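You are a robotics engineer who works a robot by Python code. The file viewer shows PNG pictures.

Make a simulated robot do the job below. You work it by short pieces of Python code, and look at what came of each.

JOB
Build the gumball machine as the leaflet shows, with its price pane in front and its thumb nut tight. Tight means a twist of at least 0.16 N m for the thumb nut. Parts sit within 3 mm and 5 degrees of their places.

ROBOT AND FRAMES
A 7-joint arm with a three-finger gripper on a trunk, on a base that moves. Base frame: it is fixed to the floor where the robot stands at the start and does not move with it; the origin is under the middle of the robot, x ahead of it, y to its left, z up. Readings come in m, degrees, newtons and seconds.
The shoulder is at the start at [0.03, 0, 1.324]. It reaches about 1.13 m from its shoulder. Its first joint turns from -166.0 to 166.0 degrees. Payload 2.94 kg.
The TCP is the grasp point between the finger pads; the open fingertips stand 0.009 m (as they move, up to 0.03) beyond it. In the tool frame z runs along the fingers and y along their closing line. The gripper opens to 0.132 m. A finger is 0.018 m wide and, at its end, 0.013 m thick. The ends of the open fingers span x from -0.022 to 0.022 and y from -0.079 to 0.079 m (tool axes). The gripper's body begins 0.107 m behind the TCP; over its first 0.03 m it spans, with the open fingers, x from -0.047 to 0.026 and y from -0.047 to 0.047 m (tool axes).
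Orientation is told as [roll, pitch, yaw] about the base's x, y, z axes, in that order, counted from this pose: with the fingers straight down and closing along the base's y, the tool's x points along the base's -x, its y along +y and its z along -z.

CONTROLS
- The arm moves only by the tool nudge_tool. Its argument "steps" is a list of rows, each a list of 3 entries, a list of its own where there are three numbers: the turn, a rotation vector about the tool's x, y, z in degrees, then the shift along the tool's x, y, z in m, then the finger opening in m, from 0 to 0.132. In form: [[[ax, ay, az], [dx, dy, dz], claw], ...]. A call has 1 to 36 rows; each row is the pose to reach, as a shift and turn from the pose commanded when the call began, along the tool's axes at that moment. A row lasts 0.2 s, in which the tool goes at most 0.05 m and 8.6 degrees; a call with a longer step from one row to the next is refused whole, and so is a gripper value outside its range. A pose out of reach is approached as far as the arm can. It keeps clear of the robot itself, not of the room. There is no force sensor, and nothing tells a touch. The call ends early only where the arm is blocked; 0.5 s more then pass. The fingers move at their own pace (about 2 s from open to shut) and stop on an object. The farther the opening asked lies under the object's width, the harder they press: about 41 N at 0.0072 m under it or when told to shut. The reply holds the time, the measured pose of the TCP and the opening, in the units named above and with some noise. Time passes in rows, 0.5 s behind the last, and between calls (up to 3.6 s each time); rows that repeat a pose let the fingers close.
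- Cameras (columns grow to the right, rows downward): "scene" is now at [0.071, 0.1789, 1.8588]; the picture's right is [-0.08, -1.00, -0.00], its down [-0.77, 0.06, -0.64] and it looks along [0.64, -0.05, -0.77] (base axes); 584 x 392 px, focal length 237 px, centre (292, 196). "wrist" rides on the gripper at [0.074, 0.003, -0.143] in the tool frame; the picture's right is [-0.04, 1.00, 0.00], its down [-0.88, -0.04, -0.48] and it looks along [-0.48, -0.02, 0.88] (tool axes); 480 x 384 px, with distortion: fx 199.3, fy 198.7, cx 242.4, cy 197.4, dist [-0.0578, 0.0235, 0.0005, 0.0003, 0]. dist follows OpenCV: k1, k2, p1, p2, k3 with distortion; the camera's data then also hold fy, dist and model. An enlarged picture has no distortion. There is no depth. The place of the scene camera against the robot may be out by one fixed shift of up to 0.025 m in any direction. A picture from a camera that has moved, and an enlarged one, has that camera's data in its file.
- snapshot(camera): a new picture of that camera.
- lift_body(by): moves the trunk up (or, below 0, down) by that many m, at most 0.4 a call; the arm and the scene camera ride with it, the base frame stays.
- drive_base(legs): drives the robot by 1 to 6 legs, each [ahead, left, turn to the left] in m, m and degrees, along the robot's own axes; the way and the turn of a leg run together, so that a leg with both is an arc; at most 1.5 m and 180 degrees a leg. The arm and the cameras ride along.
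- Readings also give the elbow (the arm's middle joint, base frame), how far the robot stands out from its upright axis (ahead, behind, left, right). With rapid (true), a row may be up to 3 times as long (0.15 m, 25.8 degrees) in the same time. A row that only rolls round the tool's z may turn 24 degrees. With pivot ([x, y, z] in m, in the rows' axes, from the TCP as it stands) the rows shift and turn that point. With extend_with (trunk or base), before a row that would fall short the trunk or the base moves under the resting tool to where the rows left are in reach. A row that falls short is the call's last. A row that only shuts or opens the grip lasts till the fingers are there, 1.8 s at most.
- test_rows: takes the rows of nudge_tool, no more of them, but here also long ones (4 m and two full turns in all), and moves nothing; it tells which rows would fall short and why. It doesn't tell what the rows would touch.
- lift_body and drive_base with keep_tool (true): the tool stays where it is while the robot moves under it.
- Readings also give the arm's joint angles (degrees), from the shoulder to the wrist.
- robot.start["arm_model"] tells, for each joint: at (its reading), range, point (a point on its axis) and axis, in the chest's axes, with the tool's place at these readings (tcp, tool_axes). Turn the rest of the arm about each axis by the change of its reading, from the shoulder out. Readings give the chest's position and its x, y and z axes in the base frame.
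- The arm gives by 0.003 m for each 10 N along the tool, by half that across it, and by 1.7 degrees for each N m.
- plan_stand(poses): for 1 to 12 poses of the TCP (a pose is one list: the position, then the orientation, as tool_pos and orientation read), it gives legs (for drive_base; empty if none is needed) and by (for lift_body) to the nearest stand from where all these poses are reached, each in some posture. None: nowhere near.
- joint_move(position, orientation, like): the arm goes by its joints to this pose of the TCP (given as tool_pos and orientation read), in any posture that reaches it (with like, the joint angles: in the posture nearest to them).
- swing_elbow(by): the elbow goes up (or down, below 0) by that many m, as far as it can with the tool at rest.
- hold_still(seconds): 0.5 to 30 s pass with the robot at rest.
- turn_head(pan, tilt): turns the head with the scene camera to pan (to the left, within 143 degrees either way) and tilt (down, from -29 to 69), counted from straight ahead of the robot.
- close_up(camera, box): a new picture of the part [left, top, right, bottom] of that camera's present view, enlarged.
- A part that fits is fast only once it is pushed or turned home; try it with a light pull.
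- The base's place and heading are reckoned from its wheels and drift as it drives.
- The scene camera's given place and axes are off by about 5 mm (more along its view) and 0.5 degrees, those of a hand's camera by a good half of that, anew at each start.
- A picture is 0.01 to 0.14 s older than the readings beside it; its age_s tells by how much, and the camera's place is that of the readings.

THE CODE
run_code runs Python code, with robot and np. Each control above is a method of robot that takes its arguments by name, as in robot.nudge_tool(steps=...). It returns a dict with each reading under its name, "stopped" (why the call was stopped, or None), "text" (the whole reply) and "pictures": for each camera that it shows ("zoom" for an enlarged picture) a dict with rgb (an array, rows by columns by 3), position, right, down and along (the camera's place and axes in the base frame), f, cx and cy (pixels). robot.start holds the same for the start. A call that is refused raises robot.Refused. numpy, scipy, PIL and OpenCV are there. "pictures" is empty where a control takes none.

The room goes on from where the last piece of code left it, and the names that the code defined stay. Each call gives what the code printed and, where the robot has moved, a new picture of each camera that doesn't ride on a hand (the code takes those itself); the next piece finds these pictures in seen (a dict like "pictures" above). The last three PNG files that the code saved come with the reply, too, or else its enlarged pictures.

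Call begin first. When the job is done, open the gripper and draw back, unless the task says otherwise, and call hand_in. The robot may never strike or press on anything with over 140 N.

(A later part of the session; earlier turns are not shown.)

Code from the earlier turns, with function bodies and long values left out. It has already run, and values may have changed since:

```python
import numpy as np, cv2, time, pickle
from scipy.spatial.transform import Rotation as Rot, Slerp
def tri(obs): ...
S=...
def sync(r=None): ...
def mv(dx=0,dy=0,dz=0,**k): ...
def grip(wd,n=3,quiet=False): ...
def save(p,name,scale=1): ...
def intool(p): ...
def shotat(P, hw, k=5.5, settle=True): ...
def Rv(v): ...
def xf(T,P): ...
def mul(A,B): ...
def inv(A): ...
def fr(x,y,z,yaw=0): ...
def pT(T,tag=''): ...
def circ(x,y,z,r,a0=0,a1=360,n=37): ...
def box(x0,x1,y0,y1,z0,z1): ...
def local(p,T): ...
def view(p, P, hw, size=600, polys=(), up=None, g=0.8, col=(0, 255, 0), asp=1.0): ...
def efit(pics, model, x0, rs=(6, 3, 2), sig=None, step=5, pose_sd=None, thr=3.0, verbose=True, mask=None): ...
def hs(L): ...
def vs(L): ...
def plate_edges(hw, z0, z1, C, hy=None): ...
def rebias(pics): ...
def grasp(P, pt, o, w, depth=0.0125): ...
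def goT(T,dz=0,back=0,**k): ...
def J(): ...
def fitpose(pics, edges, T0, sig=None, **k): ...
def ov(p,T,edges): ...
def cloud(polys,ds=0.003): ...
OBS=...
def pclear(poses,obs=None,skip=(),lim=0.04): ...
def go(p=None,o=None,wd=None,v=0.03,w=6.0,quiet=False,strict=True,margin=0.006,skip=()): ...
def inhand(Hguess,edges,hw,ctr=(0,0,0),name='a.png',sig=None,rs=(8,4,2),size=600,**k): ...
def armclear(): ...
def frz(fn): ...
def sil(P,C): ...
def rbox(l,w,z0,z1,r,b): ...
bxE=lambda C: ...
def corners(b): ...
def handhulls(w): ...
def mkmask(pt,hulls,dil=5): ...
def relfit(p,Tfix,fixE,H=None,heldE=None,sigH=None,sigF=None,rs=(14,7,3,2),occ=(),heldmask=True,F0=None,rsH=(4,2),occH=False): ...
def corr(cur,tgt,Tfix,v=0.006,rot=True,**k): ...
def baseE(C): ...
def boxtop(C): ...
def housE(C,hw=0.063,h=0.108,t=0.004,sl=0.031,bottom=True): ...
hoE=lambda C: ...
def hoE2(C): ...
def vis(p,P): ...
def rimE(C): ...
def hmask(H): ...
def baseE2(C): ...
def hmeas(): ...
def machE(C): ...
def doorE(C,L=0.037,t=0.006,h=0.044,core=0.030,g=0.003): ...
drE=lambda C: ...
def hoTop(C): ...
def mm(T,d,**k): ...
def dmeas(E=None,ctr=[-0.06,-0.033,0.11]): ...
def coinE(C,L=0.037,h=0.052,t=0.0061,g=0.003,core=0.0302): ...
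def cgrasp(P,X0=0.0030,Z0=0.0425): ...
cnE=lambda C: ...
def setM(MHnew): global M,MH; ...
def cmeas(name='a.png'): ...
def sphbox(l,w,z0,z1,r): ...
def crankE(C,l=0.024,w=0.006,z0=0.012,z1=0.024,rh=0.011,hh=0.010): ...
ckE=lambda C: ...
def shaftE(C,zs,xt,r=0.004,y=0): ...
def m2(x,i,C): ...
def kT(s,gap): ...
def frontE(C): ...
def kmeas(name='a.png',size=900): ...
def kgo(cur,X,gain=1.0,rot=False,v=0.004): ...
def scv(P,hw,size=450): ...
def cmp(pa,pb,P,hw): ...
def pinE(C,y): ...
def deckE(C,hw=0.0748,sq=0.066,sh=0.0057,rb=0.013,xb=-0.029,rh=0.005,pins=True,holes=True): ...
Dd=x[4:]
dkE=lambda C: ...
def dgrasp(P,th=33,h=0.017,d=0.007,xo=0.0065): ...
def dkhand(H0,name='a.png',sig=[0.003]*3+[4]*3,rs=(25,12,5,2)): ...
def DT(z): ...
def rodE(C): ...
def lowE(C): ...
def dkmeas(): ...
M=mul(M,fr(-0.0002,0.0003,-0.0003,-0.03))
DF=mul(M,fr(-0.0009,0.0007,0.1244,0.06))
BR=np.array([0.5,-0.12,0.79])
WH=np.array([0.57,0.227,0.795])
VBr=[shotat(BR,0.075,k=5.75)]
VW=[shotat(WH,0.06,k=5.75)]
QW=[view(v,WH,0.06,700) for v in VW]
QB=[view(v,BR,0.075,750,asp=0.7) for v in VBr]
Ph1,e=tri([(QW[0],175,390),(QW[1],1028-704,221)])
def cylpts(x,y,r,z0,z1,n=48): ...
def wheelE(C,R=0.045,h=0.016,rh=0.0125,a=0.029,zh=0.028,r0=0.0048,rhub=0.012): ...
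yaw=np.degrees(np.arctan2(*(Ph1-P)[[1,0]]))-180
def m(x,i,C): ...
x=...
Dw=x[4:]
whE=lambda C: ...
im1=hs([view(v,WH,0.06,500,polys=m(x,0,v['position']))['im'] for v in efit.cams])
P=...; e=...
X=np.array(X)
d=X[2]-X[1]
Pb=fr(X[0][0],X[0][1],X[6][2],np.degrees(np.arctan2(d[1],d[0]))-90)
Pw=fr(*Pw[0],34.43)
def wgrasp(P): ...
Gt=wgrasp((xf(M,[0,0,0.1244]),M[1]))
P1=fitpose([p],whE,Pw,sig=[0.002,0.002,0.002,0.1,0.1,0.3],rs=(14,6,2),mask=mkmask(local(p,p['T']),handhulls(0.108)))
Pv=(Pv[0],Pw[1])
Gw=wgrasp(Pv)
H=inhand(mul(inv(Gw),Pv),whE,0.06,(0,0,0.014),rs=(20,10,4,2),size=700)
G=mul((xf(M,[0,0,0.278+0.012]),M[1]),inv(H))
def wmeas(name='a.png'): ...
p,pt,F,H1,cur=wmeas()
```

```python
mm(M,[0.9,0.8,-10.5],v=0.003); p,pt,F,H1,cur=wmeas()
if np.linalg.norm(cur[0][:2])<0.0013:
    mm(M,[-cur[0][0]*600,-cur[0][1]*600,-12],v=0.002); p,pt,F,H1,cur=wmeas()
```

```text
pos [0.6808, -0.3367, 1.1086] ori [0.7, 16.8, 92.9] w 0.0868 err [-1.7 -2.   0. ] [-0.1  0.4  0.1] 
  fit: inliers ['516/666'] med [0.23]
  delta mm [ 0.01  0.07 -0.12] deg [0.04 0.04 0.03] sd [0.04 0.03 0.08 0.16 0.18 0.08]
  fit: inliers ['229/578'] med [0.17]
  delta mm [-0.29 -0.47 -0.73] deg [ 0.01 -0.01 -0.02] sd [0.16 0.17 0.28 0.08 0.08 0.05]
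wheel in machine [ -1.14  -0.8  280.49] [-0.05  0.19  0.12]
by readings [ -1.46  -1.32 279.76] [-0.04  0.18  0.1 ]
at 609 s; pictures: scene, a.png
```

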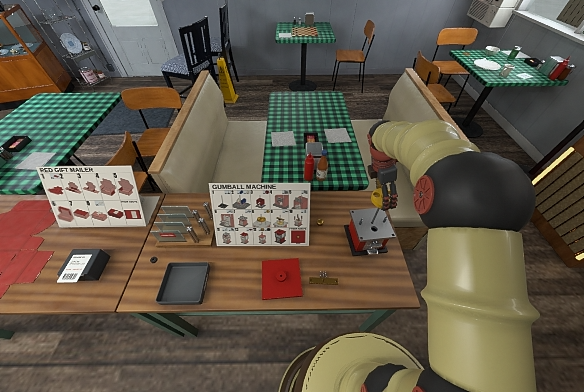

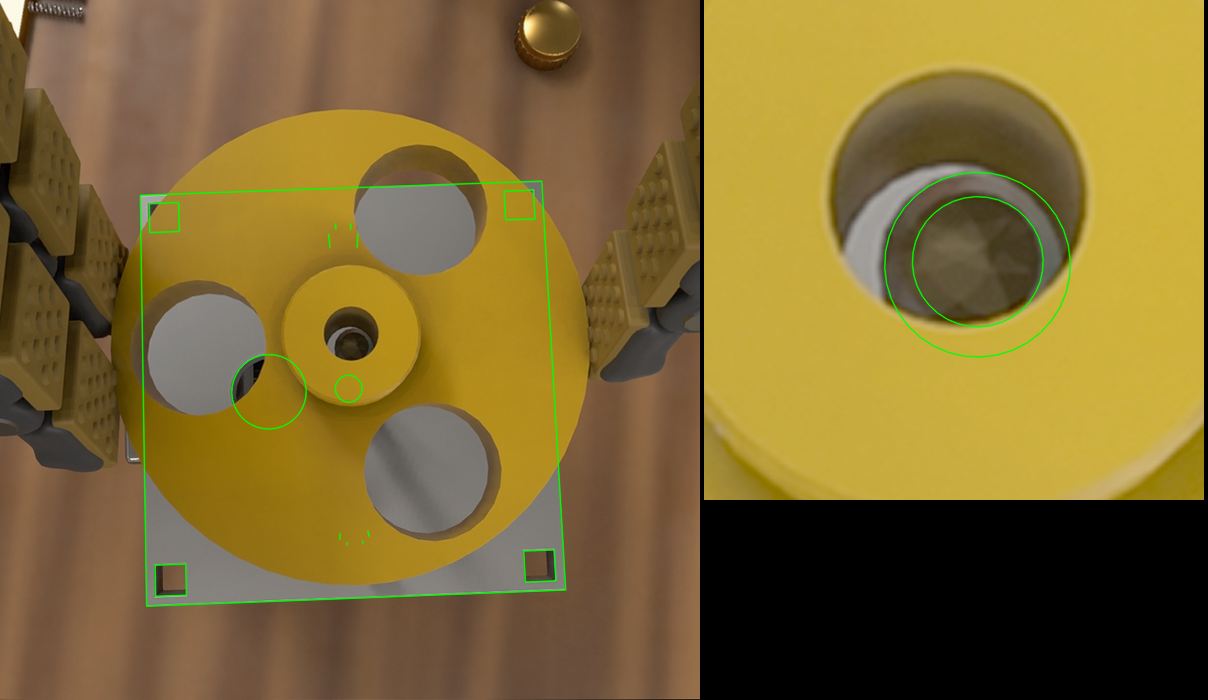

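```python
mm(M,[0.9,0.7,0],v=0.003); p,pt,F,H1,cur=wmeas()
if np.linalg.norm(cur[0][:2])<0.0012:
    mm(M,[-cur[0][0]*500,-cur[0][1]*500,-12],v=0.002); p,pt,F,H1,cur=wmeas()
```

```text
pos [0.6826, -0.3356, 1.1095] ori [0.6, 16.8, 92.8] w 0.0868 err [-0.7 -1.7  0.9] [-0.1  0.3  0. ] 
  fit: inliers ['518/667'] med [0.24]
  delta mm [-0.    0.06 -0.07] deg [-0.04  0.08  0.  ] sd [0.04 0.04 0.08 0.16 0.18 0.08]
  fit: inliers ['229/578'] med [0.2]
  delta mm [-0.16 -0.4  -0.48] deg [ 0.01 -0.   -0.01] sd [0.16 0.17 0.3  0.08 0.08 0.05]
wheel in machine [  0.23   0.13 280.77] [-0.12  0.26  0.09]
by readings [  0.07  -0.33 280.3 ] [-0.11  0.26  0.08]
 pos [0.6815, -0.3348, 1.0963] ori [0.6, 16.8, 92.8] w 0.0868 err [-1.7 -0.8 -0.3] [-0.1  0.3  0. ] 
  fit: inliers ['520/667'] med [0.23]
  delta mm [-0.    0.06 -0.09] deg [-0.02  0.03 -0.01] sd [0.04 0.03 0.08 0.16 0.17 0.08]
  fit: inliers ['263/600'] med [0.18]
  delta mm [ 0.29 -0.8  -0.98] deg [0.02 0.   0.  ] sd [0.16 0.16 0.23 0.08 0.08 0.05]
wheel in machine [ -0.09   0.78 268.46] [-0.16  0.22  0.07]
by readings [  0.21  -0.11 267.49] [-0.14  0.22  0.07]
at 612 s; pictures: scene, a.png
```

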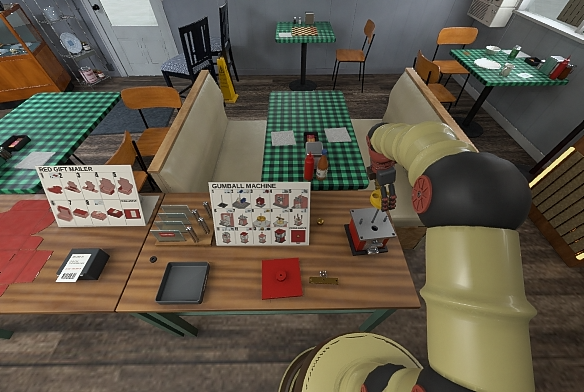

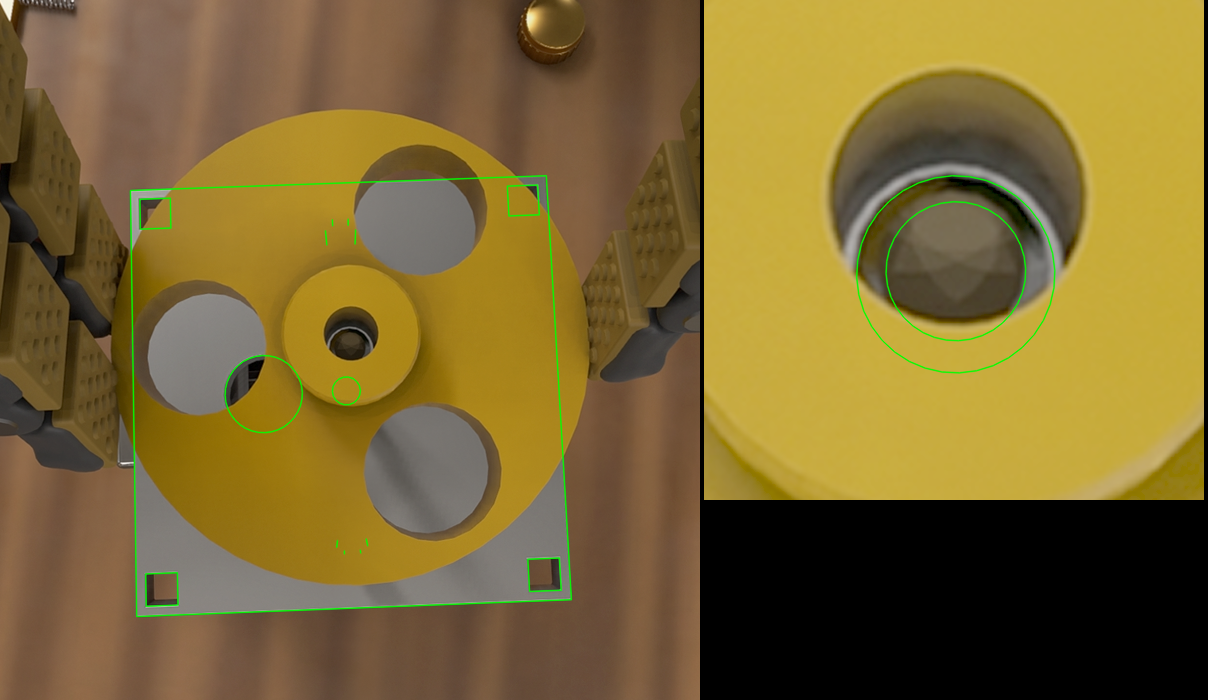

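```python
for zt in (235,200,172,140,128):
    mm(M,[-cur[0][0]*500,-cur[0][1]*500,zt-cur[0][2]*1000],v=0.006,quiet=True); p,pt,F,H1,cur=wmeas()
    if np.linalg.norm(H1[0]-H[0])>0.001 or np.linalg.norm(Rot.from_matrix(H1[1].T@H[1]).as_rotvec())>0.03: print('slip'); break
```

```text
fit: inliers ['532/667'] med [0.23]
  delta mm [ 0.02  0.06 -0.11] deg [-0.05 -0.06 -0.05] sd [0.04 0.04 0.08 0.21 0.2  0.07]
  fit: inliers ['382/661'] med [0.2]
  delta mm [-0.41  0.67 -0.54] deg [ 0.01 -0.01 -0.07] sd [0.14 0.15 0.14 0.07 0.07 0.03]
wheel in machine [ -0.15  -0.1  235.22] [-0.1   0.14  0.02]
by readings [ -0.6    0.54 234.68] [-0.09  0.13 -0.05]
  fit: inliers ['531/667'] med [0.28]
  delta mm [ 0.04  0.04 -0.12] deg [-0.07 -0.09 -0.05] sd [0.04 0.04 0.08 0.19 0.19 0.07]
  fit: inliers ['481/786'] med [0.19]
  delta mm [ 0.04 -0.13 -0.6 ] deg [ 0.01 -0.01 -0.06] sd [0.13 0.13 0.09 0.07 0.07 0.03]
wheel in machine [ -0.72  -0.02 199.36] [-0.18  0.14  0.02]
by readings [ -0.72  -0.17 198.76] [-0.17  0.13 -0.04]
  fit: inliers ['544/667'] med [0.24]
  delta mm [ 0.01  0.   -0.09] deg [-0.16  0.01 -0.02] sd [0.04 0.04 0.08 0.19 0.19 0.07]
  fit: inliers ['556/870'] med [0.2]
  delta mm [-0.71 -0.12 -0.31] deg [ 0.02  0.   -0.02] sd [0.11 0.12 0.07 0.06 0.06 0.02]
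wheel in machine [  0.13   0.13 172.09] [-0.26  0.24  0.04]
by readings [ -0.57  -0.05 171.78] [-0.24  0.24  0.02]
  fit: inliers ['507/667'] med [0.17]
  delta mm [ 0.03 -0.02 -0.01] deg [-0.18 -0.07 -0.03] sd [0.04 0.04 0.08 0.19 0.18 0.07]
  fit: inliers ['428/1001'] med [0.23]
  delta mm [-0.24 -0.38 -0.22] deg [ 0.02 -0.06  0.06] sd [0.11 0.1  0.07 0.06 0.06 0.03]
wheel in machine [ -0.15  -0.06 139.71] [-0.25  0.18  0.01]
by readings [ -0.54  -0.48 139.49] [-0.23  0.12  0.08]
  fit: inliers ['514/667'] med [0.15]
  delta mm [-0.01 -0.03 -0.  ] deg [-0.26  0.05 -0.02] sd [0.04 0.04 0.08 0.19 0.19 0.06]
  fit: inliers ['290/1084'] med [0.24]
  delta mm [-0.91  0.05 -0.1 ] deg [-0.01 -0.01 -0.04] sd [0.11 0.12 0.08 0.07 0.05 0.03]
wheel in machine [  0.31  -0.14 127.27] [-0.35  0.23  0.06]
by readings [ -0.62  -0.08 127.18] [-0.35  0.23  0.02]
at 623 s; pictures: scene, a.png
```

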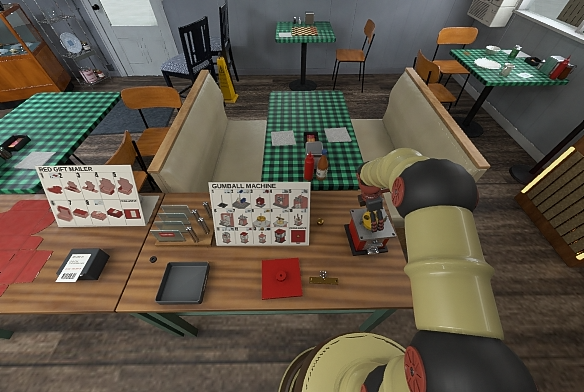

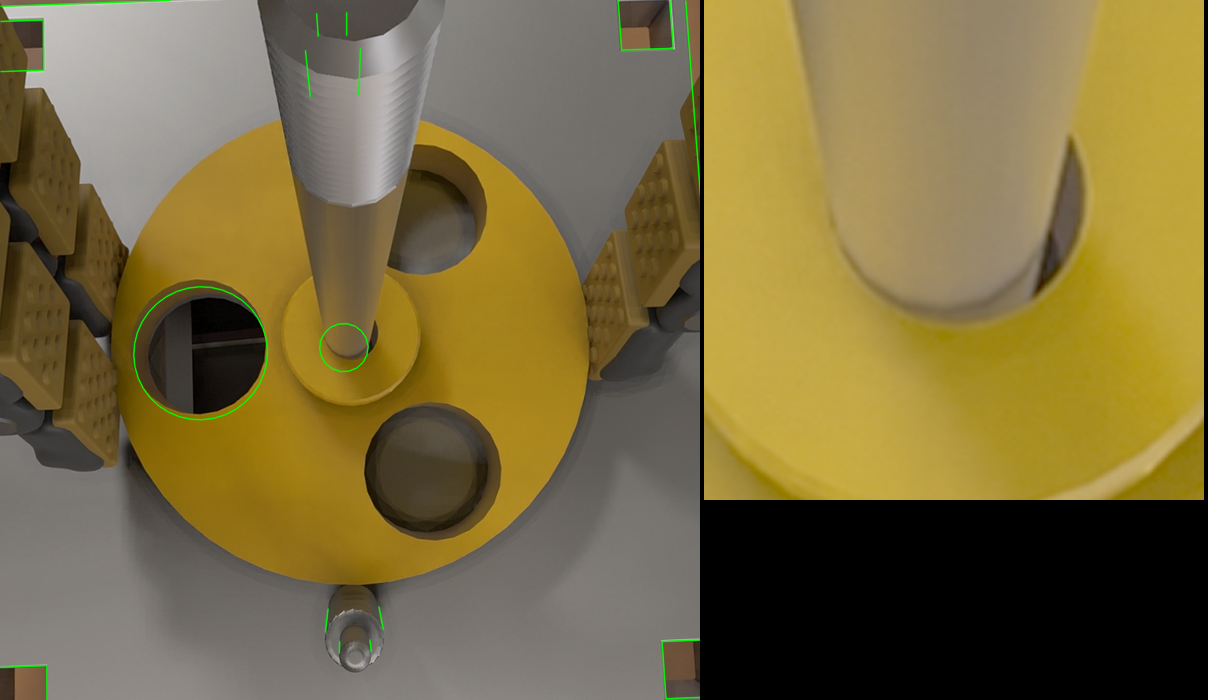

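```python
mm(M,[-0.3,0,-3.3],v=0.0015); p,pt,F,H1,cur=wmeas(); grip(0.1,3); HELD=None
mv(dz=0.06,dy=0.003,v=0.012,margin=0.003)
p=shotat(xf(M,[0,0,0.13]),0.1,k=5); pt=intool(p)
F=fitpose([pt],dkE,mul(inv(p['T']),DF),sig=[0.001]*3+[0.08,0.08,0.2],rs=(10,5,3,2),mask=mkmask(pt,handhulls(0.1)+[xf(mul(inv(p['T']),DF),cylpts(0,0,0.044,0,0.016))]))
Hw=fitpose([pt],whE,F,sig=[0.002]*3+[1]*3,rs=(10,5,2)); pT(mul(inv(F),Hw),'wheel on deck')
save(view(pt,xf(F,[0,0,0]),0.1,600,polys=ov(pt,Hw,whE))['im'],'a.png')
mv(dz=0.11,dy=0.01)
```

```text
pos [0.6805, -0.3346, 0.9544] ori [0.5, 16.8, 92.8] w 0.0868 err [-2.9 -0.2  1. ] [-0.1  0.2  0.1] 
  fit: inliers ['496/667'] med [0.16]
  delta mm [-0.   -0.05  0.05] deg [-0.29  0.03 -0.01] sd [0.04 0.04 0.08 0.2  0.19 0.07]
  fit: inliers ['278/1095'] med [0.21]
  delta mm [-1.35 -0.07 -0.16] deg [ 0.   -0.03  0.04] sd [0.11 0.12 0.09 0.07 0.05 0.03]
wheel in machine [ -0.31   0.   125.54] [-0.3   0.18  0.06]
by readings [ -1.73  -0.07 125.38] [-0.3   0.15  0.09]
 pos [0.6806, -0.3351, 0.9533] ori [0.6, 16.8, 92.8] w 0.1 err [-2.8 -0.7 -0.1] [-0.1  0.3  0. ] 
 pos [0.6807, -0.3324, 1.0126] ori [0.6, 16.8, 92.8] w 0.1 err [-2.7 -1.  -0.8] [-0.1  0.3  0. ] 
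  fit: inliers ['518/698'] med [0.2]
  delta mm [-0.71 -0.97 -0.22] deg [ 0.01 -0.01 -0.05] sd [0.04 0.04 0.09 0.07 0.06 0.03]
  fit: inliers ['359/380'] med [0.1]
  delta mm [ 0.76 -0.47  1.14] deg [-0.15 -0.09 -0.03] sd [0.09 0.09 0.17 0.43 0.43 0.12]
wheel on deck [ 0.76 -0.47  1.14] [-0.15 -0.09 -0.03]
 pos [0.6827, -0.3227, 1.1249] ori [0.5, 16.7, 92.9] w 0.1 err [-0.7 -1.3  1.5] [0.  0.2 0.2]
at 630 s; pictures: scene, a.png
```

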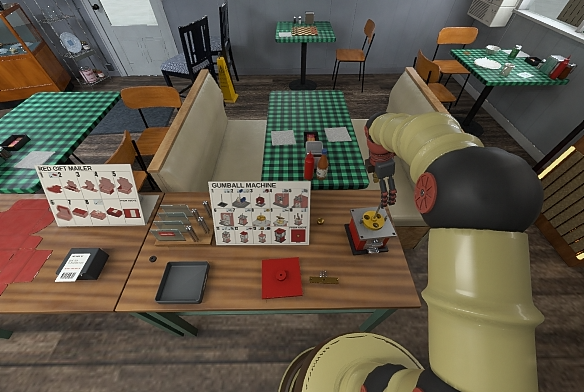

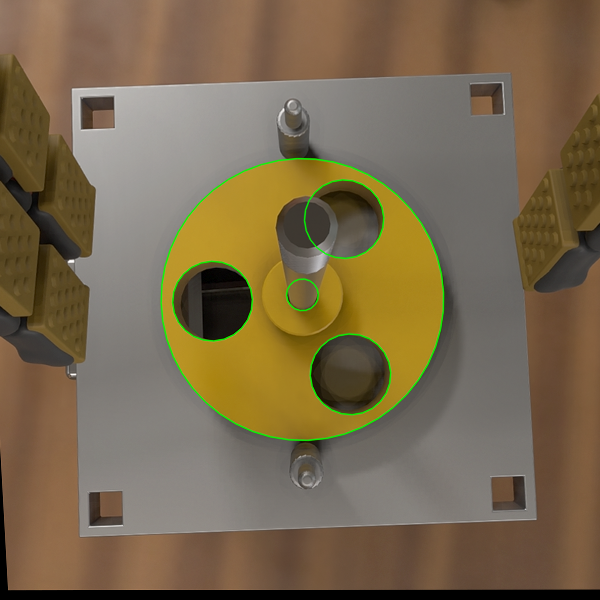

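```python
OBS['wheel']=(cloud([xf(M,circ(0,0,0.14,0.044)),xf(M,circ(0,0,0.152,0.012))]),0.001)
def barE(C,l=0.0588,w=0.0118,h=0.008,r0=0.005,r1=0.0034,yp=0.052):
    return plate_edges(w,0,h,C,l)+[circ(0,0,h,r0,n=19),circ(0,yp,h,r1,n=13),circ(0,-yp,h,r1,n=13)]
def m(x,i,C):
    T=fr(*x[:4]); return [xf(T,e) for e in barE(frz(lambda: xf(inv(T),C)),*x[4:])]
x=efit(VBr,m,[0.4996,-0.1211,0.7817,173.39,0.0588,0.0118,0.0082,0.005,0.0034,0.052],rs=(5,3,2),pose_sd=0.0005,sig=[.01,.01,.002,5]+[.002]*6,thr=2); print(x*1000,efit.sd*1000)
Pb=fr(*x[:4]); Db=x[4:]; brE=lambda C: barE(C,*Db)
def bgrasp(P): return grasp(P,[0,-0.025,0.0015],[0,0,-90],0.024,depth=0)
Gt=bgrasp(mul(DF,fr(0,0,0.028))); pclear([(Gt[0]+[0,0,dz],Gt[1],0.024) for dz in np.arange(0,0.15,0.01)]+[(Gt[0],Gt[1],0.036)],lim=0.1)
Gb=bgrasp(Pb); go([0.55,-0.2,1.12],[0,0,83],quiet=True); grip(0.042,quiet=True); goT(Gb,dz=0.03); armclear()
p=shotat(BR,0.075,k=5.75); P1=fitpose([p],brE,Pb,sig=[0.002,0.002,0.002,0.1,0.1,0.3],rs=(14,6,2),mask=mkmask(local(p,p['T']),handhulls(0.042)),thr=2)
Pv=vis(p,P1); pT(Pv); assert np.linalg.norm(Pv[0]-Pb[0])<0.005
save(view(p,BR,0.075,700,polys=ov(p,P1,brE))['im'],'a.png')
```

```text
fit: inliers ['256/292', '250/298'] med [0.22, 0.1]
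  cam shifts mm [[0.3, -0.31, -0.11], [-0.3, 0.31, 0.16]]
[   499.5795   -121.3602    780.9054 173308.2282     58.6635     11.6212      9.0114      4.9872      3.4061     52.0042] [ 0.3832  0.4559  0.8022 51.9929  0.2109  0.0636  0.321   0.1282  0.0874  0.2074]
  clear {'rod': (np.float64(6.6), 'fing', 0), 'housing': (np.float64(46.0), 'fing', 15), 'front': (np.float64(69.5), 'fing', 15), 'deck': (np.float64(10.5), 'fing', 0), 'wheel': (np.float64(0.9), 'fing', 0)}
 pos [0.4995, -0.0979, 0.8439] ori [0.5, 0.2, 83.0] w 0.0417 err [-3.  -1.4  2.2] [-0.1  0.5 -0.3] 
  arm clear {} joints [-7.2, -6.8, 71.1, 93.3, -0.1, 22.8, -75.0] chest z 1.1985
  fit: inliers ['305/414'] med [0.32]
  delta mm [0.96 0.13 2.06] deg [-0.01  0.    0.04] sd [0.03 0.05 0.38 0.1  0.1  0.04]
 [ 502.27 -120.34  781.19] [ -0.15   0.43 173.65]
at 639 s; pictures: scene, a.png
```

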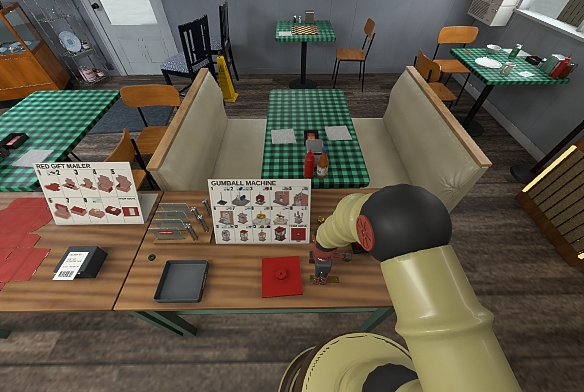

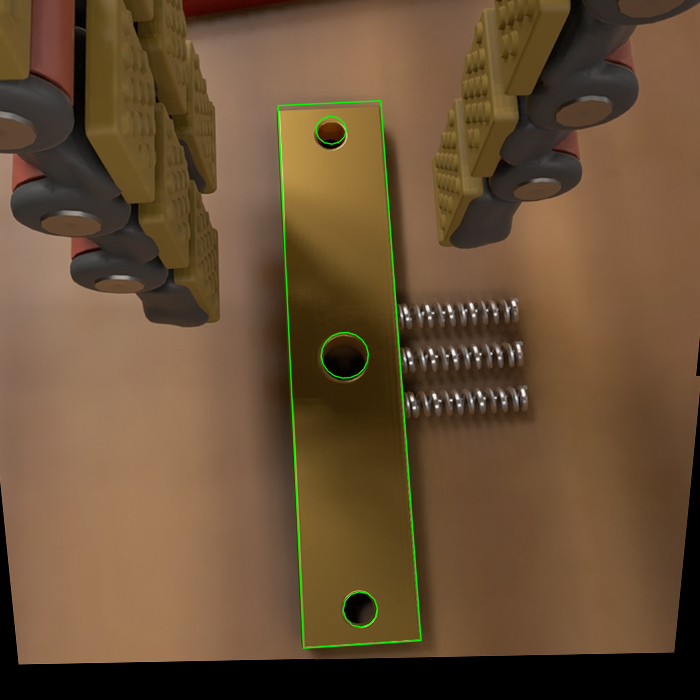

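```python
Db[2]=0.008; Db[0]=0.0589; Db[1]=0.0118; Pb=(Pb[0]*[1,1,0]+[0,0,0.7818],Pb[1])
P1=fitpose([p],brE,Pb,sig=[0.002,0.002,0.0007,0.1,0.1,0.3],rs=(14,6,2),mask=mkmask(local(p,p['T']),handhulls(0.042)),thr=2)
Pv=vis(p,P1); pT(Pv); Pv=(Pv[0]*[1,1,0]+[0,0,0.7812],Pb[1]); Gb=bgrasp(Pv)
goT(Gb,v=0.005); grip(0.012,4); mv(dz=0.006,v=0.002); mv(dz=0.03,v=0.01)
def bhand(H0,sig,rs,name='a.png'):
    p=shotat(xf(mul((S.p,S.R),H0),[0,0,0]),0.08,k=5.75); pt=intool(p)
    H=fitpose([pt],brE,H0,sig=sig,rs=rs,mask=mkmask(pt,handhulls(0.024),2),thr=2)
    if name: save(view(pt,xf(H,[0,0,0]),0.07,700,polys=ov(pt,H,brE))['im'],name)
    return p,pt,H
p,pt,H=bhand(mul(inv(Gb),Pv),[0.001,0.002,0.002,2,2,1],(14,6,3,2))
```

```text
fit: inliers ['355/414'] med [0.27]
  delta mm [ 0.89  0.11 -0.63] deg [0.   0.   0.04] sd [0.03 0.04 0.18 0.1  0.1  0.04]
 [ 502.36 -120.32  779.4 ] [ -0.14   0.44 173.65]
 pos [0.5032, -0.0959, 0.8131] ori [0.4, 0.2, 83.0] w 0.0417 err [-2.1 -0.4  1.1] [-0.2  0.4 -0.3] 
 pos [0.5029, -0.0962, 0.8128] ori [0.5, 0.3, 83.0] w 0.024 err [-2.4 -0.7  0.8] [-0.2  0.5 -0.3] 
 pos [0.5027, -0.0966, 0.8185] ori [0.5, 0.2, 83.0] w 0.024 err [-2.6 -1.1  0.5] [-0.1  0.5 -0.3] 
 pos [0.5042, -0.0956, 0.8482] ori [0.5, 0.2, 83.0] w 0.024 err [-1.1 -0.1  0.2] [-0.1  0.5 -0.3] 
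  fit: inliers ['339/479'] med [0.21]
  delta mm [-0.16 -0.72 -1.52] deg [-0.45  0.22  0.06] sd [0.12 0.03 0.16 0.22 0.93 0.03]
at 645 s; pictures: scene, a.png
```

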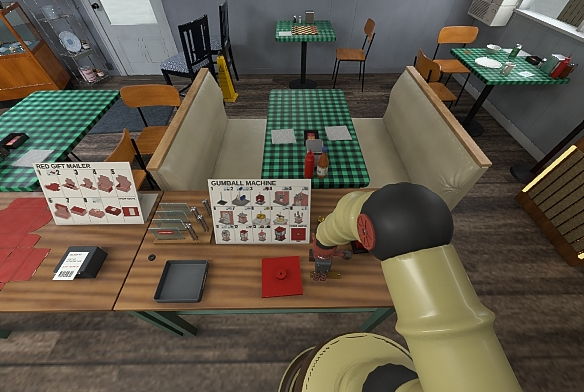

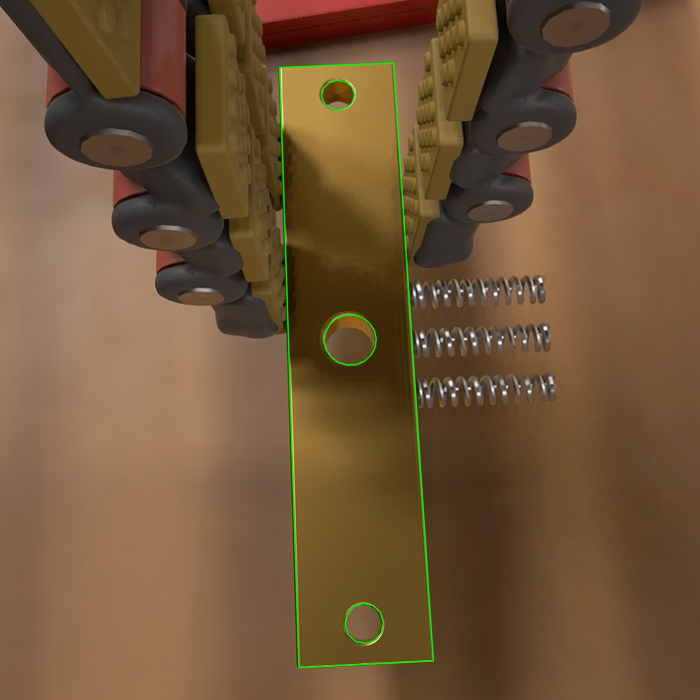

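```python
rebias([p])
HELD=(H,[-0.039,0.012,-0.059,0.059,0,0.008])
G=mul((xf(M,[0,0,0.278+0.012]),DF[1]),inv(H))
go([0.52,-0.12,1.1],quiet=True); go([0.55,-0.2,G[0][2]+0.02],[0,0,0],quiet=True); goT(G,dz=0.012,quiet=True,v=0.02); goT(G,v=0.005); armclear()
DFl=mul(inv(M),DF)
def deckM(C): return [xf(DFl,e) for e in deckE(xf(inv(DFl),C),*Dd,holes=False)]
wheelH=[xf(DFl,cylpts(0,0,0.045,0,0.017))]
def bmeas(name='a.png',tipv=True):
    p=shotat([xf(mul((S.p,S.R),H),[0,0,0.0]),xf(M,[0,0,0.124])],0.085,k=5); pt=intool(p); F0=mul(inv(p['T']),M)
    H1=fitpose([pt],brE,H,sig=[0.001]*3+[1]*3,rs=(5,3,2),mask=mkmask(pt,handhulls(0.024)+[xf(F0,cylpts(0,0,0.005,max(0.16,xf(inv(F0),H[0])[2]),0.278))],2),thr=2)
    F=fitpose([pt],deckM,F0,sig=[0.001]*3+[0.08,0.08,0.2],rs=(12,6,3,2),mask=mkmask(pt,handhulls(0.024)+[xf(H1,corners([-0.012,0.012,-0.059,0.059,0,0.008])),xf(H1,corners([-0.04,0,-0.012,0.012,0,0.008]))]))
    cur=mul(inv(F),H1); pT(cur,'bar in machine'); pT(mul(inv(M),mul(p['T'],H1)),'by readings')
    pl=[xf(F,circ(0,0,0.278,0.0028))]+[xf(mul(F,DFl),circ(0,s*0.052,0.042,0.0017)) for s in(-1,1)]
    save(hs([view(pt,xf(H1,[0,0,0]),0.075,600,polys=ov(pt,F,deckM))['im'],vs([view(pt,xf(H1,[0,yy,0.004]),0.008,198,polys=pl,g=0.5)['im'] for yy in(-0.052,0,0.052)])]),name)
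    return p,pt,F,H1,cur
p,pt,F,H1,cur=bmeas()
```

```text
rebias [-1.69 -0.94  0.74] [-0.46  0.22  0.29]
 pos [0.6804, -0.3666, 1.1175] ori [0.6, 0.6, -87.2] w 0.024 err [-1.8 -0.1 -0.7] [ 0.2 -0.4  0.3] 
  arm clear {} joints [22.0, 6.7, 38.9, 72.3, 0.9, 61.5, 65.6] chest z 1.1964
  fit: inliers ['275/415'] med [0.28]
  delta mm [ 0.01 -0.13  0.02] deg [0.38 0.09 0.18] sd [0.11 0.04 0.21 0.28 0.79 0.05]
  fit: inliers ['285/507'] med [0.17]
  delta mm [ 0.41 -0.68 -0.14] deg [0.01 0.   0.03] sd [0.16 0.17 0.23 0.08 0.08 0.05]
bar in machine [ -1.9    0.55 290.19] [ 0.44 -0.31  0.51]
by readings [ -1.49  -0.2  290.05] [ 0.45 -0.31  0.54]
at 658 s; pictures: scene, a.png
```

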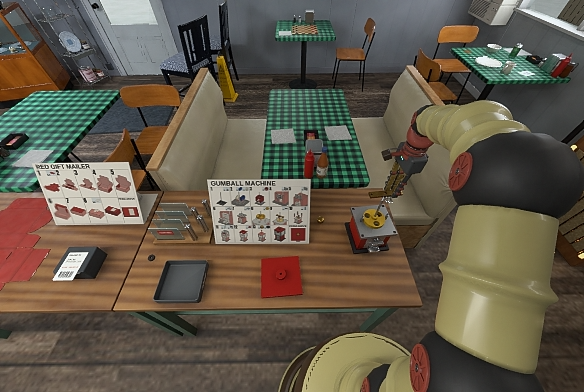

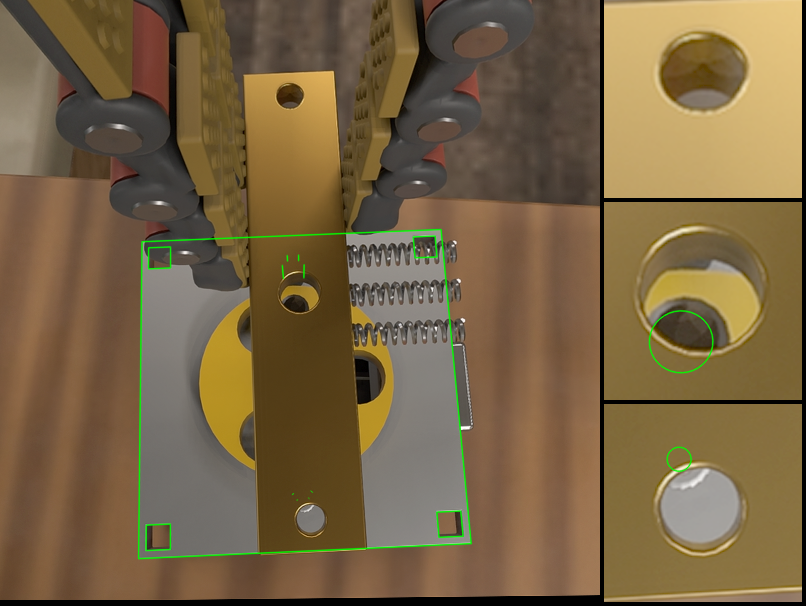

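```python
c2=(np.array([-0.0017,0.0001,cur[0][2]]),Rv([0.2,-0.2,0.45])); corr(c2,fr(0,0,0.2805),M,v=0.003); p,pt,F,H1,cur=bmeas()
```

```text
pos [0.684, -0.3663, 1.1088] ori [0.6, 0.6, -87.7] w 0.024 err [0.2 0.2 0.2] [ 0.4 -0.6  0.3] 
  fit: inliers ['262/415'] med [0.3]
  delta mm [ 0.   -0.13 -0.02] deg [0.34 0.14 0.18] sd [0.1  0.04 0.22 0.29 0.79 0.05]
  fit: inliers ['304/522'] med [0.19]
  delta mm [ 0.97 -1.02 -0.44] deg [ 0.02  0.01 -0.  ] sd [0.16 0.16 0.21 0.08 0.08 0.04]
bar in machine [  0.82   0.82 281.18] [ 0.41 -0.18  0.01]
by readings [  1.82  -0.32 280.75] [ 0.43 -0.17  0.  ]
at 660 s; pictures: scene, a.png
```

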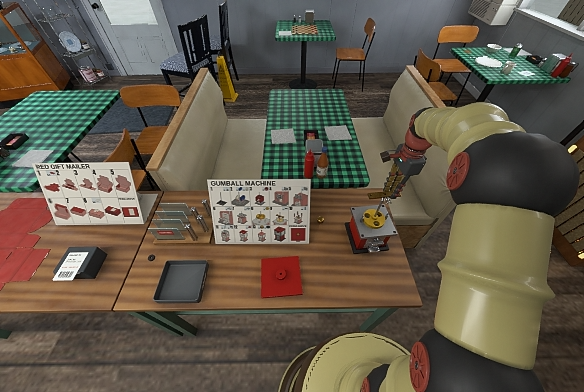

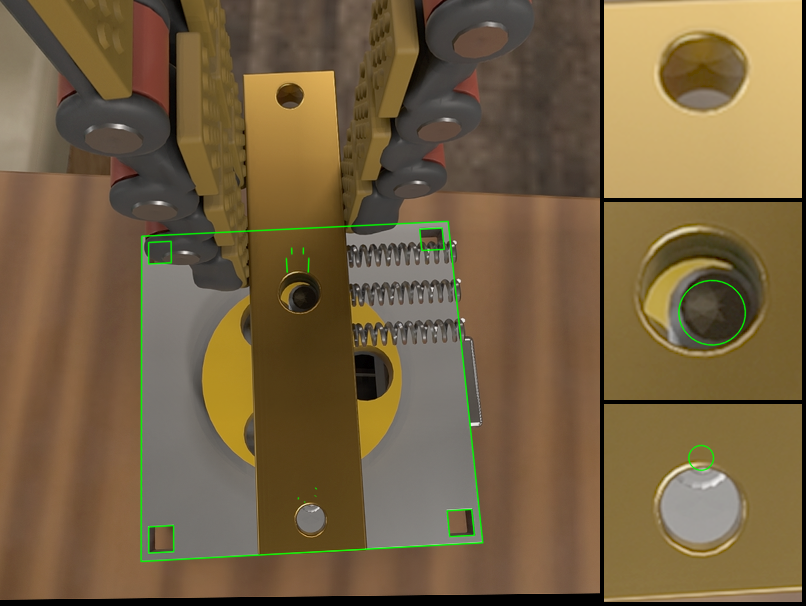

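```python
mm(M,[-0.9,-0.9,-1],v=0.002,quiet=True); mm(M,[0,0,-12],v=0.002); p,pt,F,H1,cur=bmeas()
```

```text
pos [0.6831, -0.3664, 1.0955] ori [0.6, 0.6, -87.7] w 0.024 err [ 0.1  1.  -0.1] [ 0.4 -0.6  0.3] 
  fit: inliers ['262/415'] med [0.27]
  delta mm [ 0.01 -0.13  0.09] deg [0.47 0.07 0.19] sd [0.1  0.04 0.23 0.3  0.78 0.05]
  fit: inliers ['364/541'] med [0.19]
  delta mm [ 0.54 -0.06 -0.26] deg [ 0.01 -0.    0.06] sd [0.15 0.16 0.19 0.07 0.08 0.04]
bar in machine [  0.51   0.15 267.61] [ 0.53 -0.28  0.01]
by readings [  1.03   0.03 267.35] [ 0.55 -0.28  0.07]
at 663 s; pictures: scene, a.png
```

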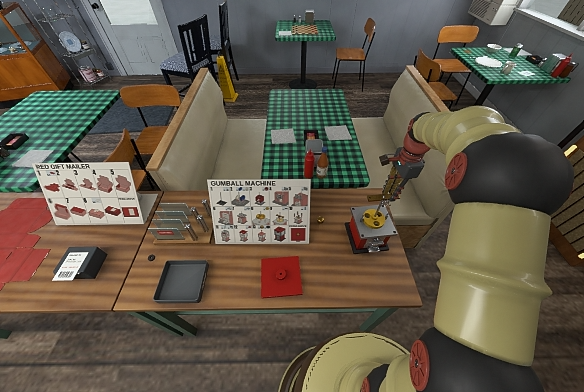

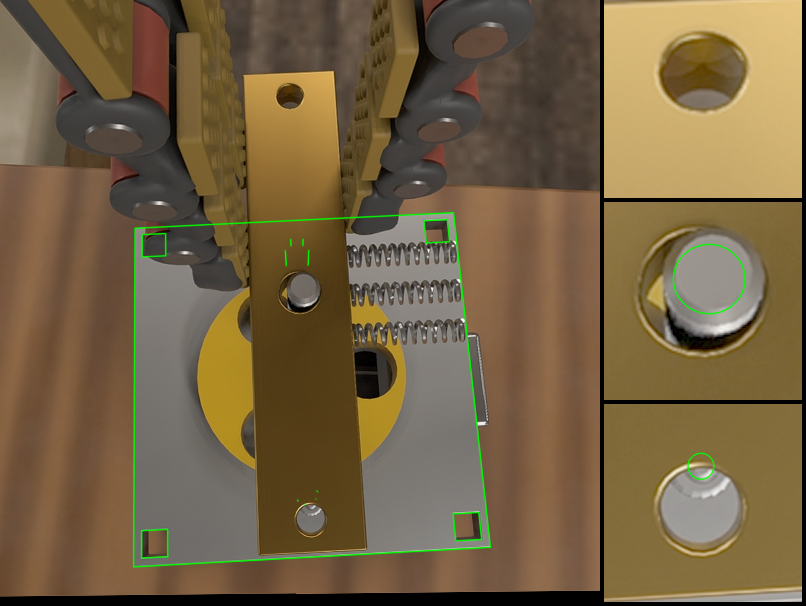

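```python
for zt in (225,190,169):
    mm(M,[(-0.5-cur[0][0]*1000)*0.6,(0.35-cur[0][1]*1000)*0.6,zt-cur[0][2]*1000],v=0.006,quiet=True); p,pt,F,H1,cur=bmeas()
    if np.linalg.norm(H1[0]-H[0])>0.001: print('slip'); break
```

```text
fit: inliers ['248/415'] med [0.27]
  delta mm [ 0.02 -0.14  0.08] deg [0.44 0.11 0.22] sd [0.1  0.04 0.24 0.3  0.79 0.05]
  fit: inliers ['439/621'] med [0.24]
  delta mm [ 0.59 -0.35 -1.32] deg [ 0.04 -0.    0.1 ] sd [0.15 0.15 0.14 0.07 0.08 0.03]
bar in machine [ -1.16   0.33 225.43] [ 0.52 -0.21  0.03]
by readings [ -0.57  -0.17 224.11] [ 0.55 -0.21  0.14]
  fit: inliers ['240/415'] med [0.22]
  delta mm [-0.03 -0.13  0.06] deg [0.41 0.02 0.16] sd [0.11 0.04 0.23 0.29 0.78 0.06]
  fit: inliers ['485/706'] med [0.26]
  delta mm [ 0.85 -0.43 -0.95] deg [ 0.06 -0.    0.03] sd [0.14 0.14 0.11 0.07 0.08 0.03]
bar in machine [ -0.24   0.26 190.5 ] [ 0.5  -0.3  -0.03]
by readings [  0.61  -0.37 189.55] [ 0.56 -0.3   0.  ]
  fit: inliers ['217/415'] med [0.23]
  delta mm [-0.1  -0.15  0.09] deg [0.44 0.05 0.09] sd [0.13 0.05 0.27 0.38 0.94 0.06]
  fit: inliers ['428/779'] med [0.29]
  delta mm [ 0.89 -0.18 -0.75] deg [ 0.06 -0.   -0.05] sd [0.14 0.14 0.09 0.07 0.08 0.03]
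bar in machine [ -0.3    0.47 168.76] [ 0.46 -0.32 -0.07]
by readings [  0.58   0.12 168.01] [ 0.52 -0.32 -0.11]
at 670 s; pictures: scene, a.png
```

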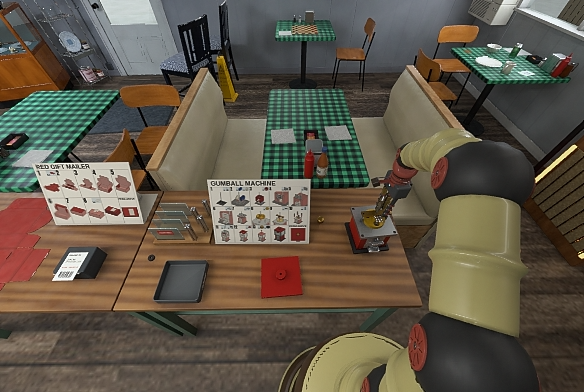

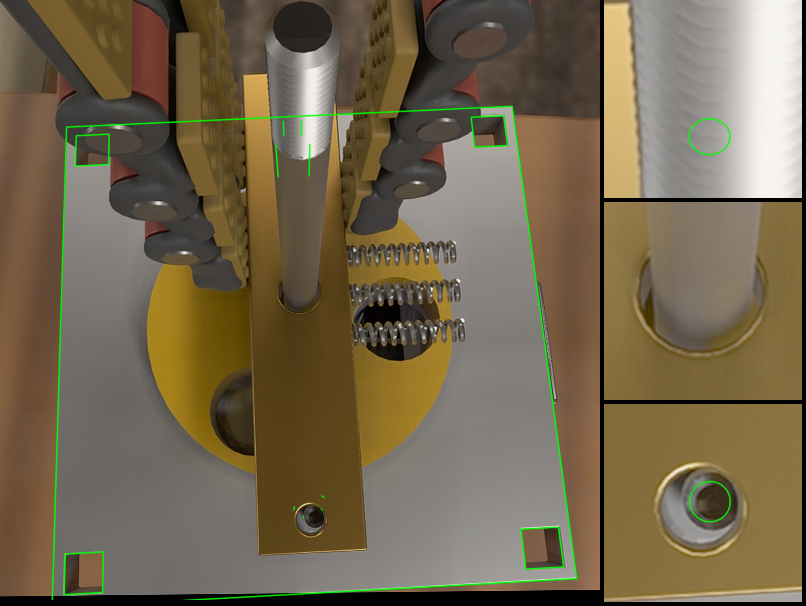

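```python
mm(M,[-0.5,0,-7],v=0.0015); p,pt,F,H1,cur=bmeas()
if np.linalg.norm(H1[0]-H[0])<0.0007 and cur[0][2]<0.1635:
    mm(M,[0,0,152.2-cur[0][2]*1000],v=0.002); p,pt,F,H1,cur=bmeas()
```

```text
pos [0.6821, -0.3671, 0.9894] ori [0.5, 0.5, -87.7] w 0.024 err [0.  0.2 0.3] [ 0.3 -0.5  0.3] 
  fit: inliers ['219/415'] med [0.2]
  delta mm [-0.12 -0.15  0.1 ] deg [0.44 0.08 0.08] sd [0.12 0.05 0.28 0.4  0.94 0.06]
  fit: inliers ['449/804'] med [0.24]
  delta mm [ 0.37 -1.07 -0.46] deg [ 0.04 -0.   -0.1 ] sd [0.13 0.13 0.08 0.06 0.08 0.03]
bar in machine [ -0.48   0.52 161.65] [ 0.46 -0.14  0.07]
by readings [ -0.12  -0.66 161.19] [ 0.5  -0.14 -0.03]
 pos [0.6811, -0.3659, 0.9814] ori [0.6, 0.3, -87.6] w 0.024 err [-1.   1.4  1.8] [ 0.1 -0.6  0.4] 
  fit: inliers ['224/415'] med [0.23]
  delta mm [-0.1  -0.18  0.33] deg [ 0.14 -0.04  0.09] sd [0.13 0.07 0.38 0.54 0.96 0.05]
  fit: inliers ['388/832'] med [0.21]
  delta mm [ 0.24 -0.56 -0.7 ] deg [ 0.03  0.   -0.05] sd [0.13 0.13 0.07 0.06 0.08 0.03]
bar in machine [ -1.24   0.48 153.99] [-0.08 -0.43  0.03]
by readings [ -0.99  -0.17 153.29] [-0.04 -0.43 -0.02]
at 674 s; pictures: scene, a.png
```

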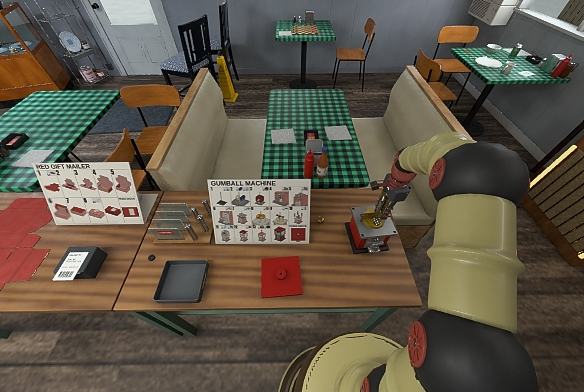

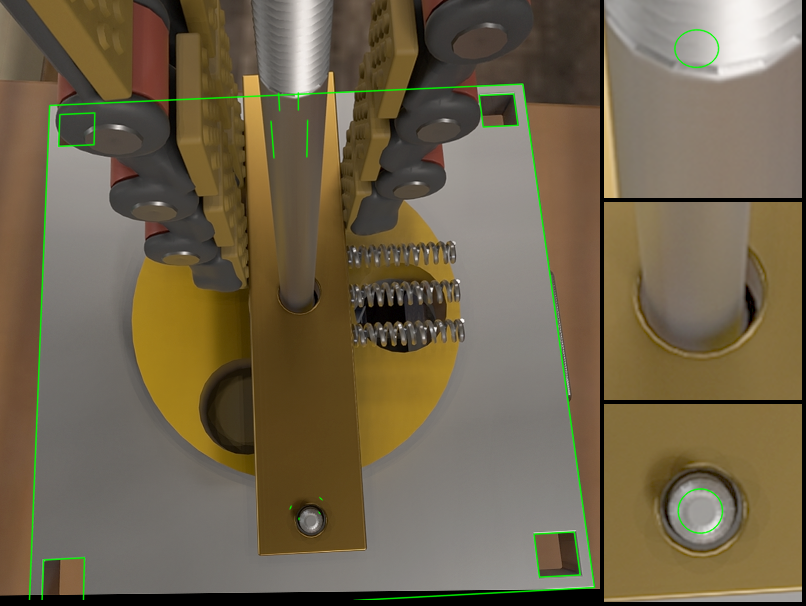

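```python
mm(M,[0.4,0,0.5],v=0.001,quiet=True); grip(0.036,3); HELD=None
mv(dz=0.15,v=0.015,margin=0.002); grip(0.132,quiet=True)
go([0.57,-0.33,1.12],[0,0,-20],quiet=True); go([0.56,-0.3,0.99],[0,-30,-20]); armclear()
p=shotat(xf(M,[0,0,0.14]),0.1,k=5.75); pt=intool(p)
F=fitpose([pt],lambda C: deckE(C,*Dd,holes=False),mul(inv(p['T']),DF),sig=[0.001]*3+[0.08,0.08,0.2],rs=(12,6,3,2))
Hb=fitpose([pt],brE,mul(F,fr(0,0,0.0285)),sig=[0.001,0.001,0.003]+[1]*3,rs=(8,4,2),thr=2); pT(mul(inv(F),Hb),'bar on deck')
save(view(pt,xf(F,[0,0,0.015]),0.1,1000,polys=ov(pt,Hb,brE),asp=0.7,up=F[1][:,2])['im'],'a.png')
```

```text
pos [0.6816, -0.3659, 0.9792] ori [0.3, 0.4, -87.7] w 0.0358 err [-0.9  1.3 -0.9] [ 0.2 -0.3  0.3] 
 pos [0.6792, -0.3668, 1.1311] ori [0.4, 0.5, -87.7] w 0.0358 err [-3.3  0.4  1. ] [ 0.3 -0.4  0.3] 
 pos [0.5592, -0.2986, 0.9885] ori [0.1, -30.1, -20.0] w 0.1321 err [-0.8  1.4 -1.5] [ 0.  -0.1  0.1] 
  arm clear {} joints [18.7, -28.9, 68.4, 106.2, -11.4, 4.2, 13.1] chest z 1.1968
  fit: inliers ['336/556'] med [0.18]
  delta mm [ 1.06  0.74 -0.38] deg [ 0.01  0.02 -0.07] sd [0.15 0.07 0.12 0.05 0.05 0.06]
  fit: inliers ['168/241'] med [0.36]
  delta mm [-0.51  0.09  0.95] deg [ 0.1  -1.41  0.09] sd [0.72 0.25 0.37 0.27 0.35 0.5 ]
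bar on deck [-0.51  0.09 29.45] [ 0.1  -1.41  0.09]
at 686 s; pictures: scene, a.png
```

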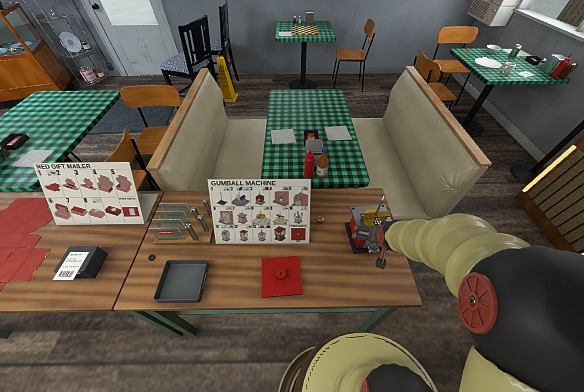

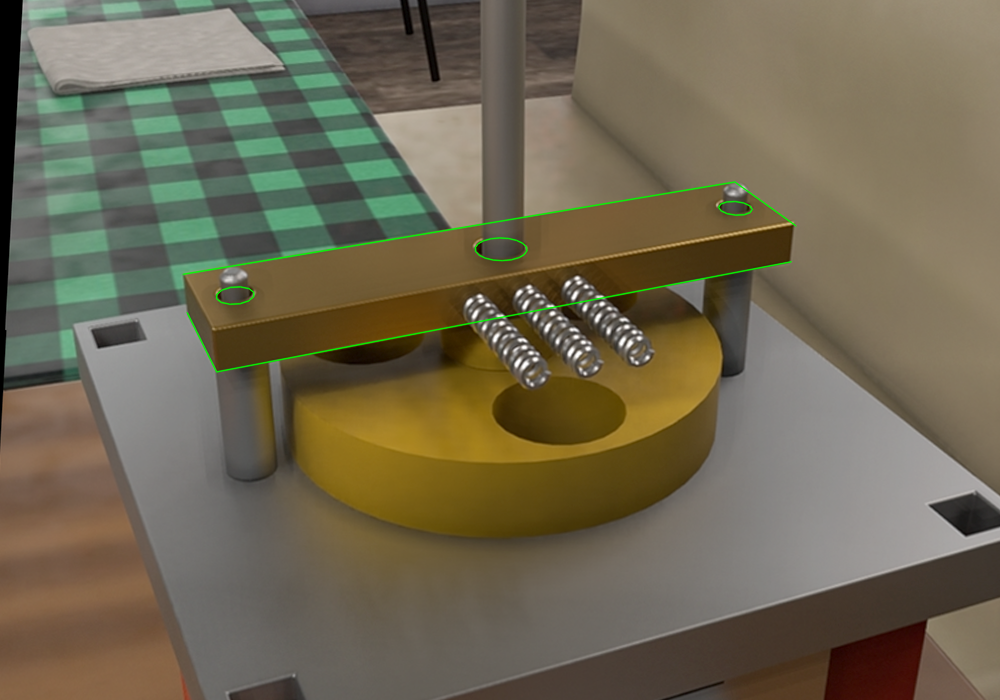

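```python
OBS['bar']=(cloud([xf(DF,e) for e in box(-0.012,0.012,-0.059,0.059,0.029,0.037)+box(-0.04,0,-0.011,0.011,0.03,0.036)]),0.001)
go([0.52,-0.25,1.08],[0,-30,-20],quiet=True)
r=robot.joint_move(position=[0.52,-0.15,1.13],orientation=[0,0,0],like=[0,0,15,115,0,50,0]); sync(r); J()
r=robot.drive_base(legs=[[0.018,0.285,0]]); sync(r); print(r['robot x, y, heading'],r['tool_pos'])
RK=np.array([0.79,0.47,0.86])
go([0.66,0.45,1.06],[0,0,0]); armclear(); VK2=[shotat(RK,0.17,k=4)]
go([0.76,0.48,1.1],[0,10,0]); armclear(); VK2.append(shotat(RK,0.17,k=4))
QK=[view(v,RK,0.17,760) for v in VK2]; save(hs([q['im'] for q in QK]),'a.png')
```

```text
[0.7, -24.2, 53.0, 99.5, 0.0, 51.2, 0.2] [0.166, -0.1511, 1.6236]
[0.0989, 0.1413, 0.9] [0.5345, 0.1352, 1.1296]
 pos [0.6599, 0.4522, 1.0587] ori [-0.2, -0.1, 0.1] w 0.1321 err [-0.1  2.2 -1.3] [-0.2 -0.1  0.1] 
  arm clear {} joints [-30.0, 11.4, 46.6, 68.9, -0.3, 52.9, 30.7] chest z 1.2428
 pos [0.7611, 0.4839, 1.1001] ori [-0.1, 9.9, 0.1] w 0.1321 err [1.1 3.9 0.1] [-0.1 -0.1  0.1] 
  arm clear {} joints [-26.4, 36.1, 29.5, 45.3, 4.5, 77.6, 25.6] chest z 1.243
at 700 s; pictures: scene, a.png
```

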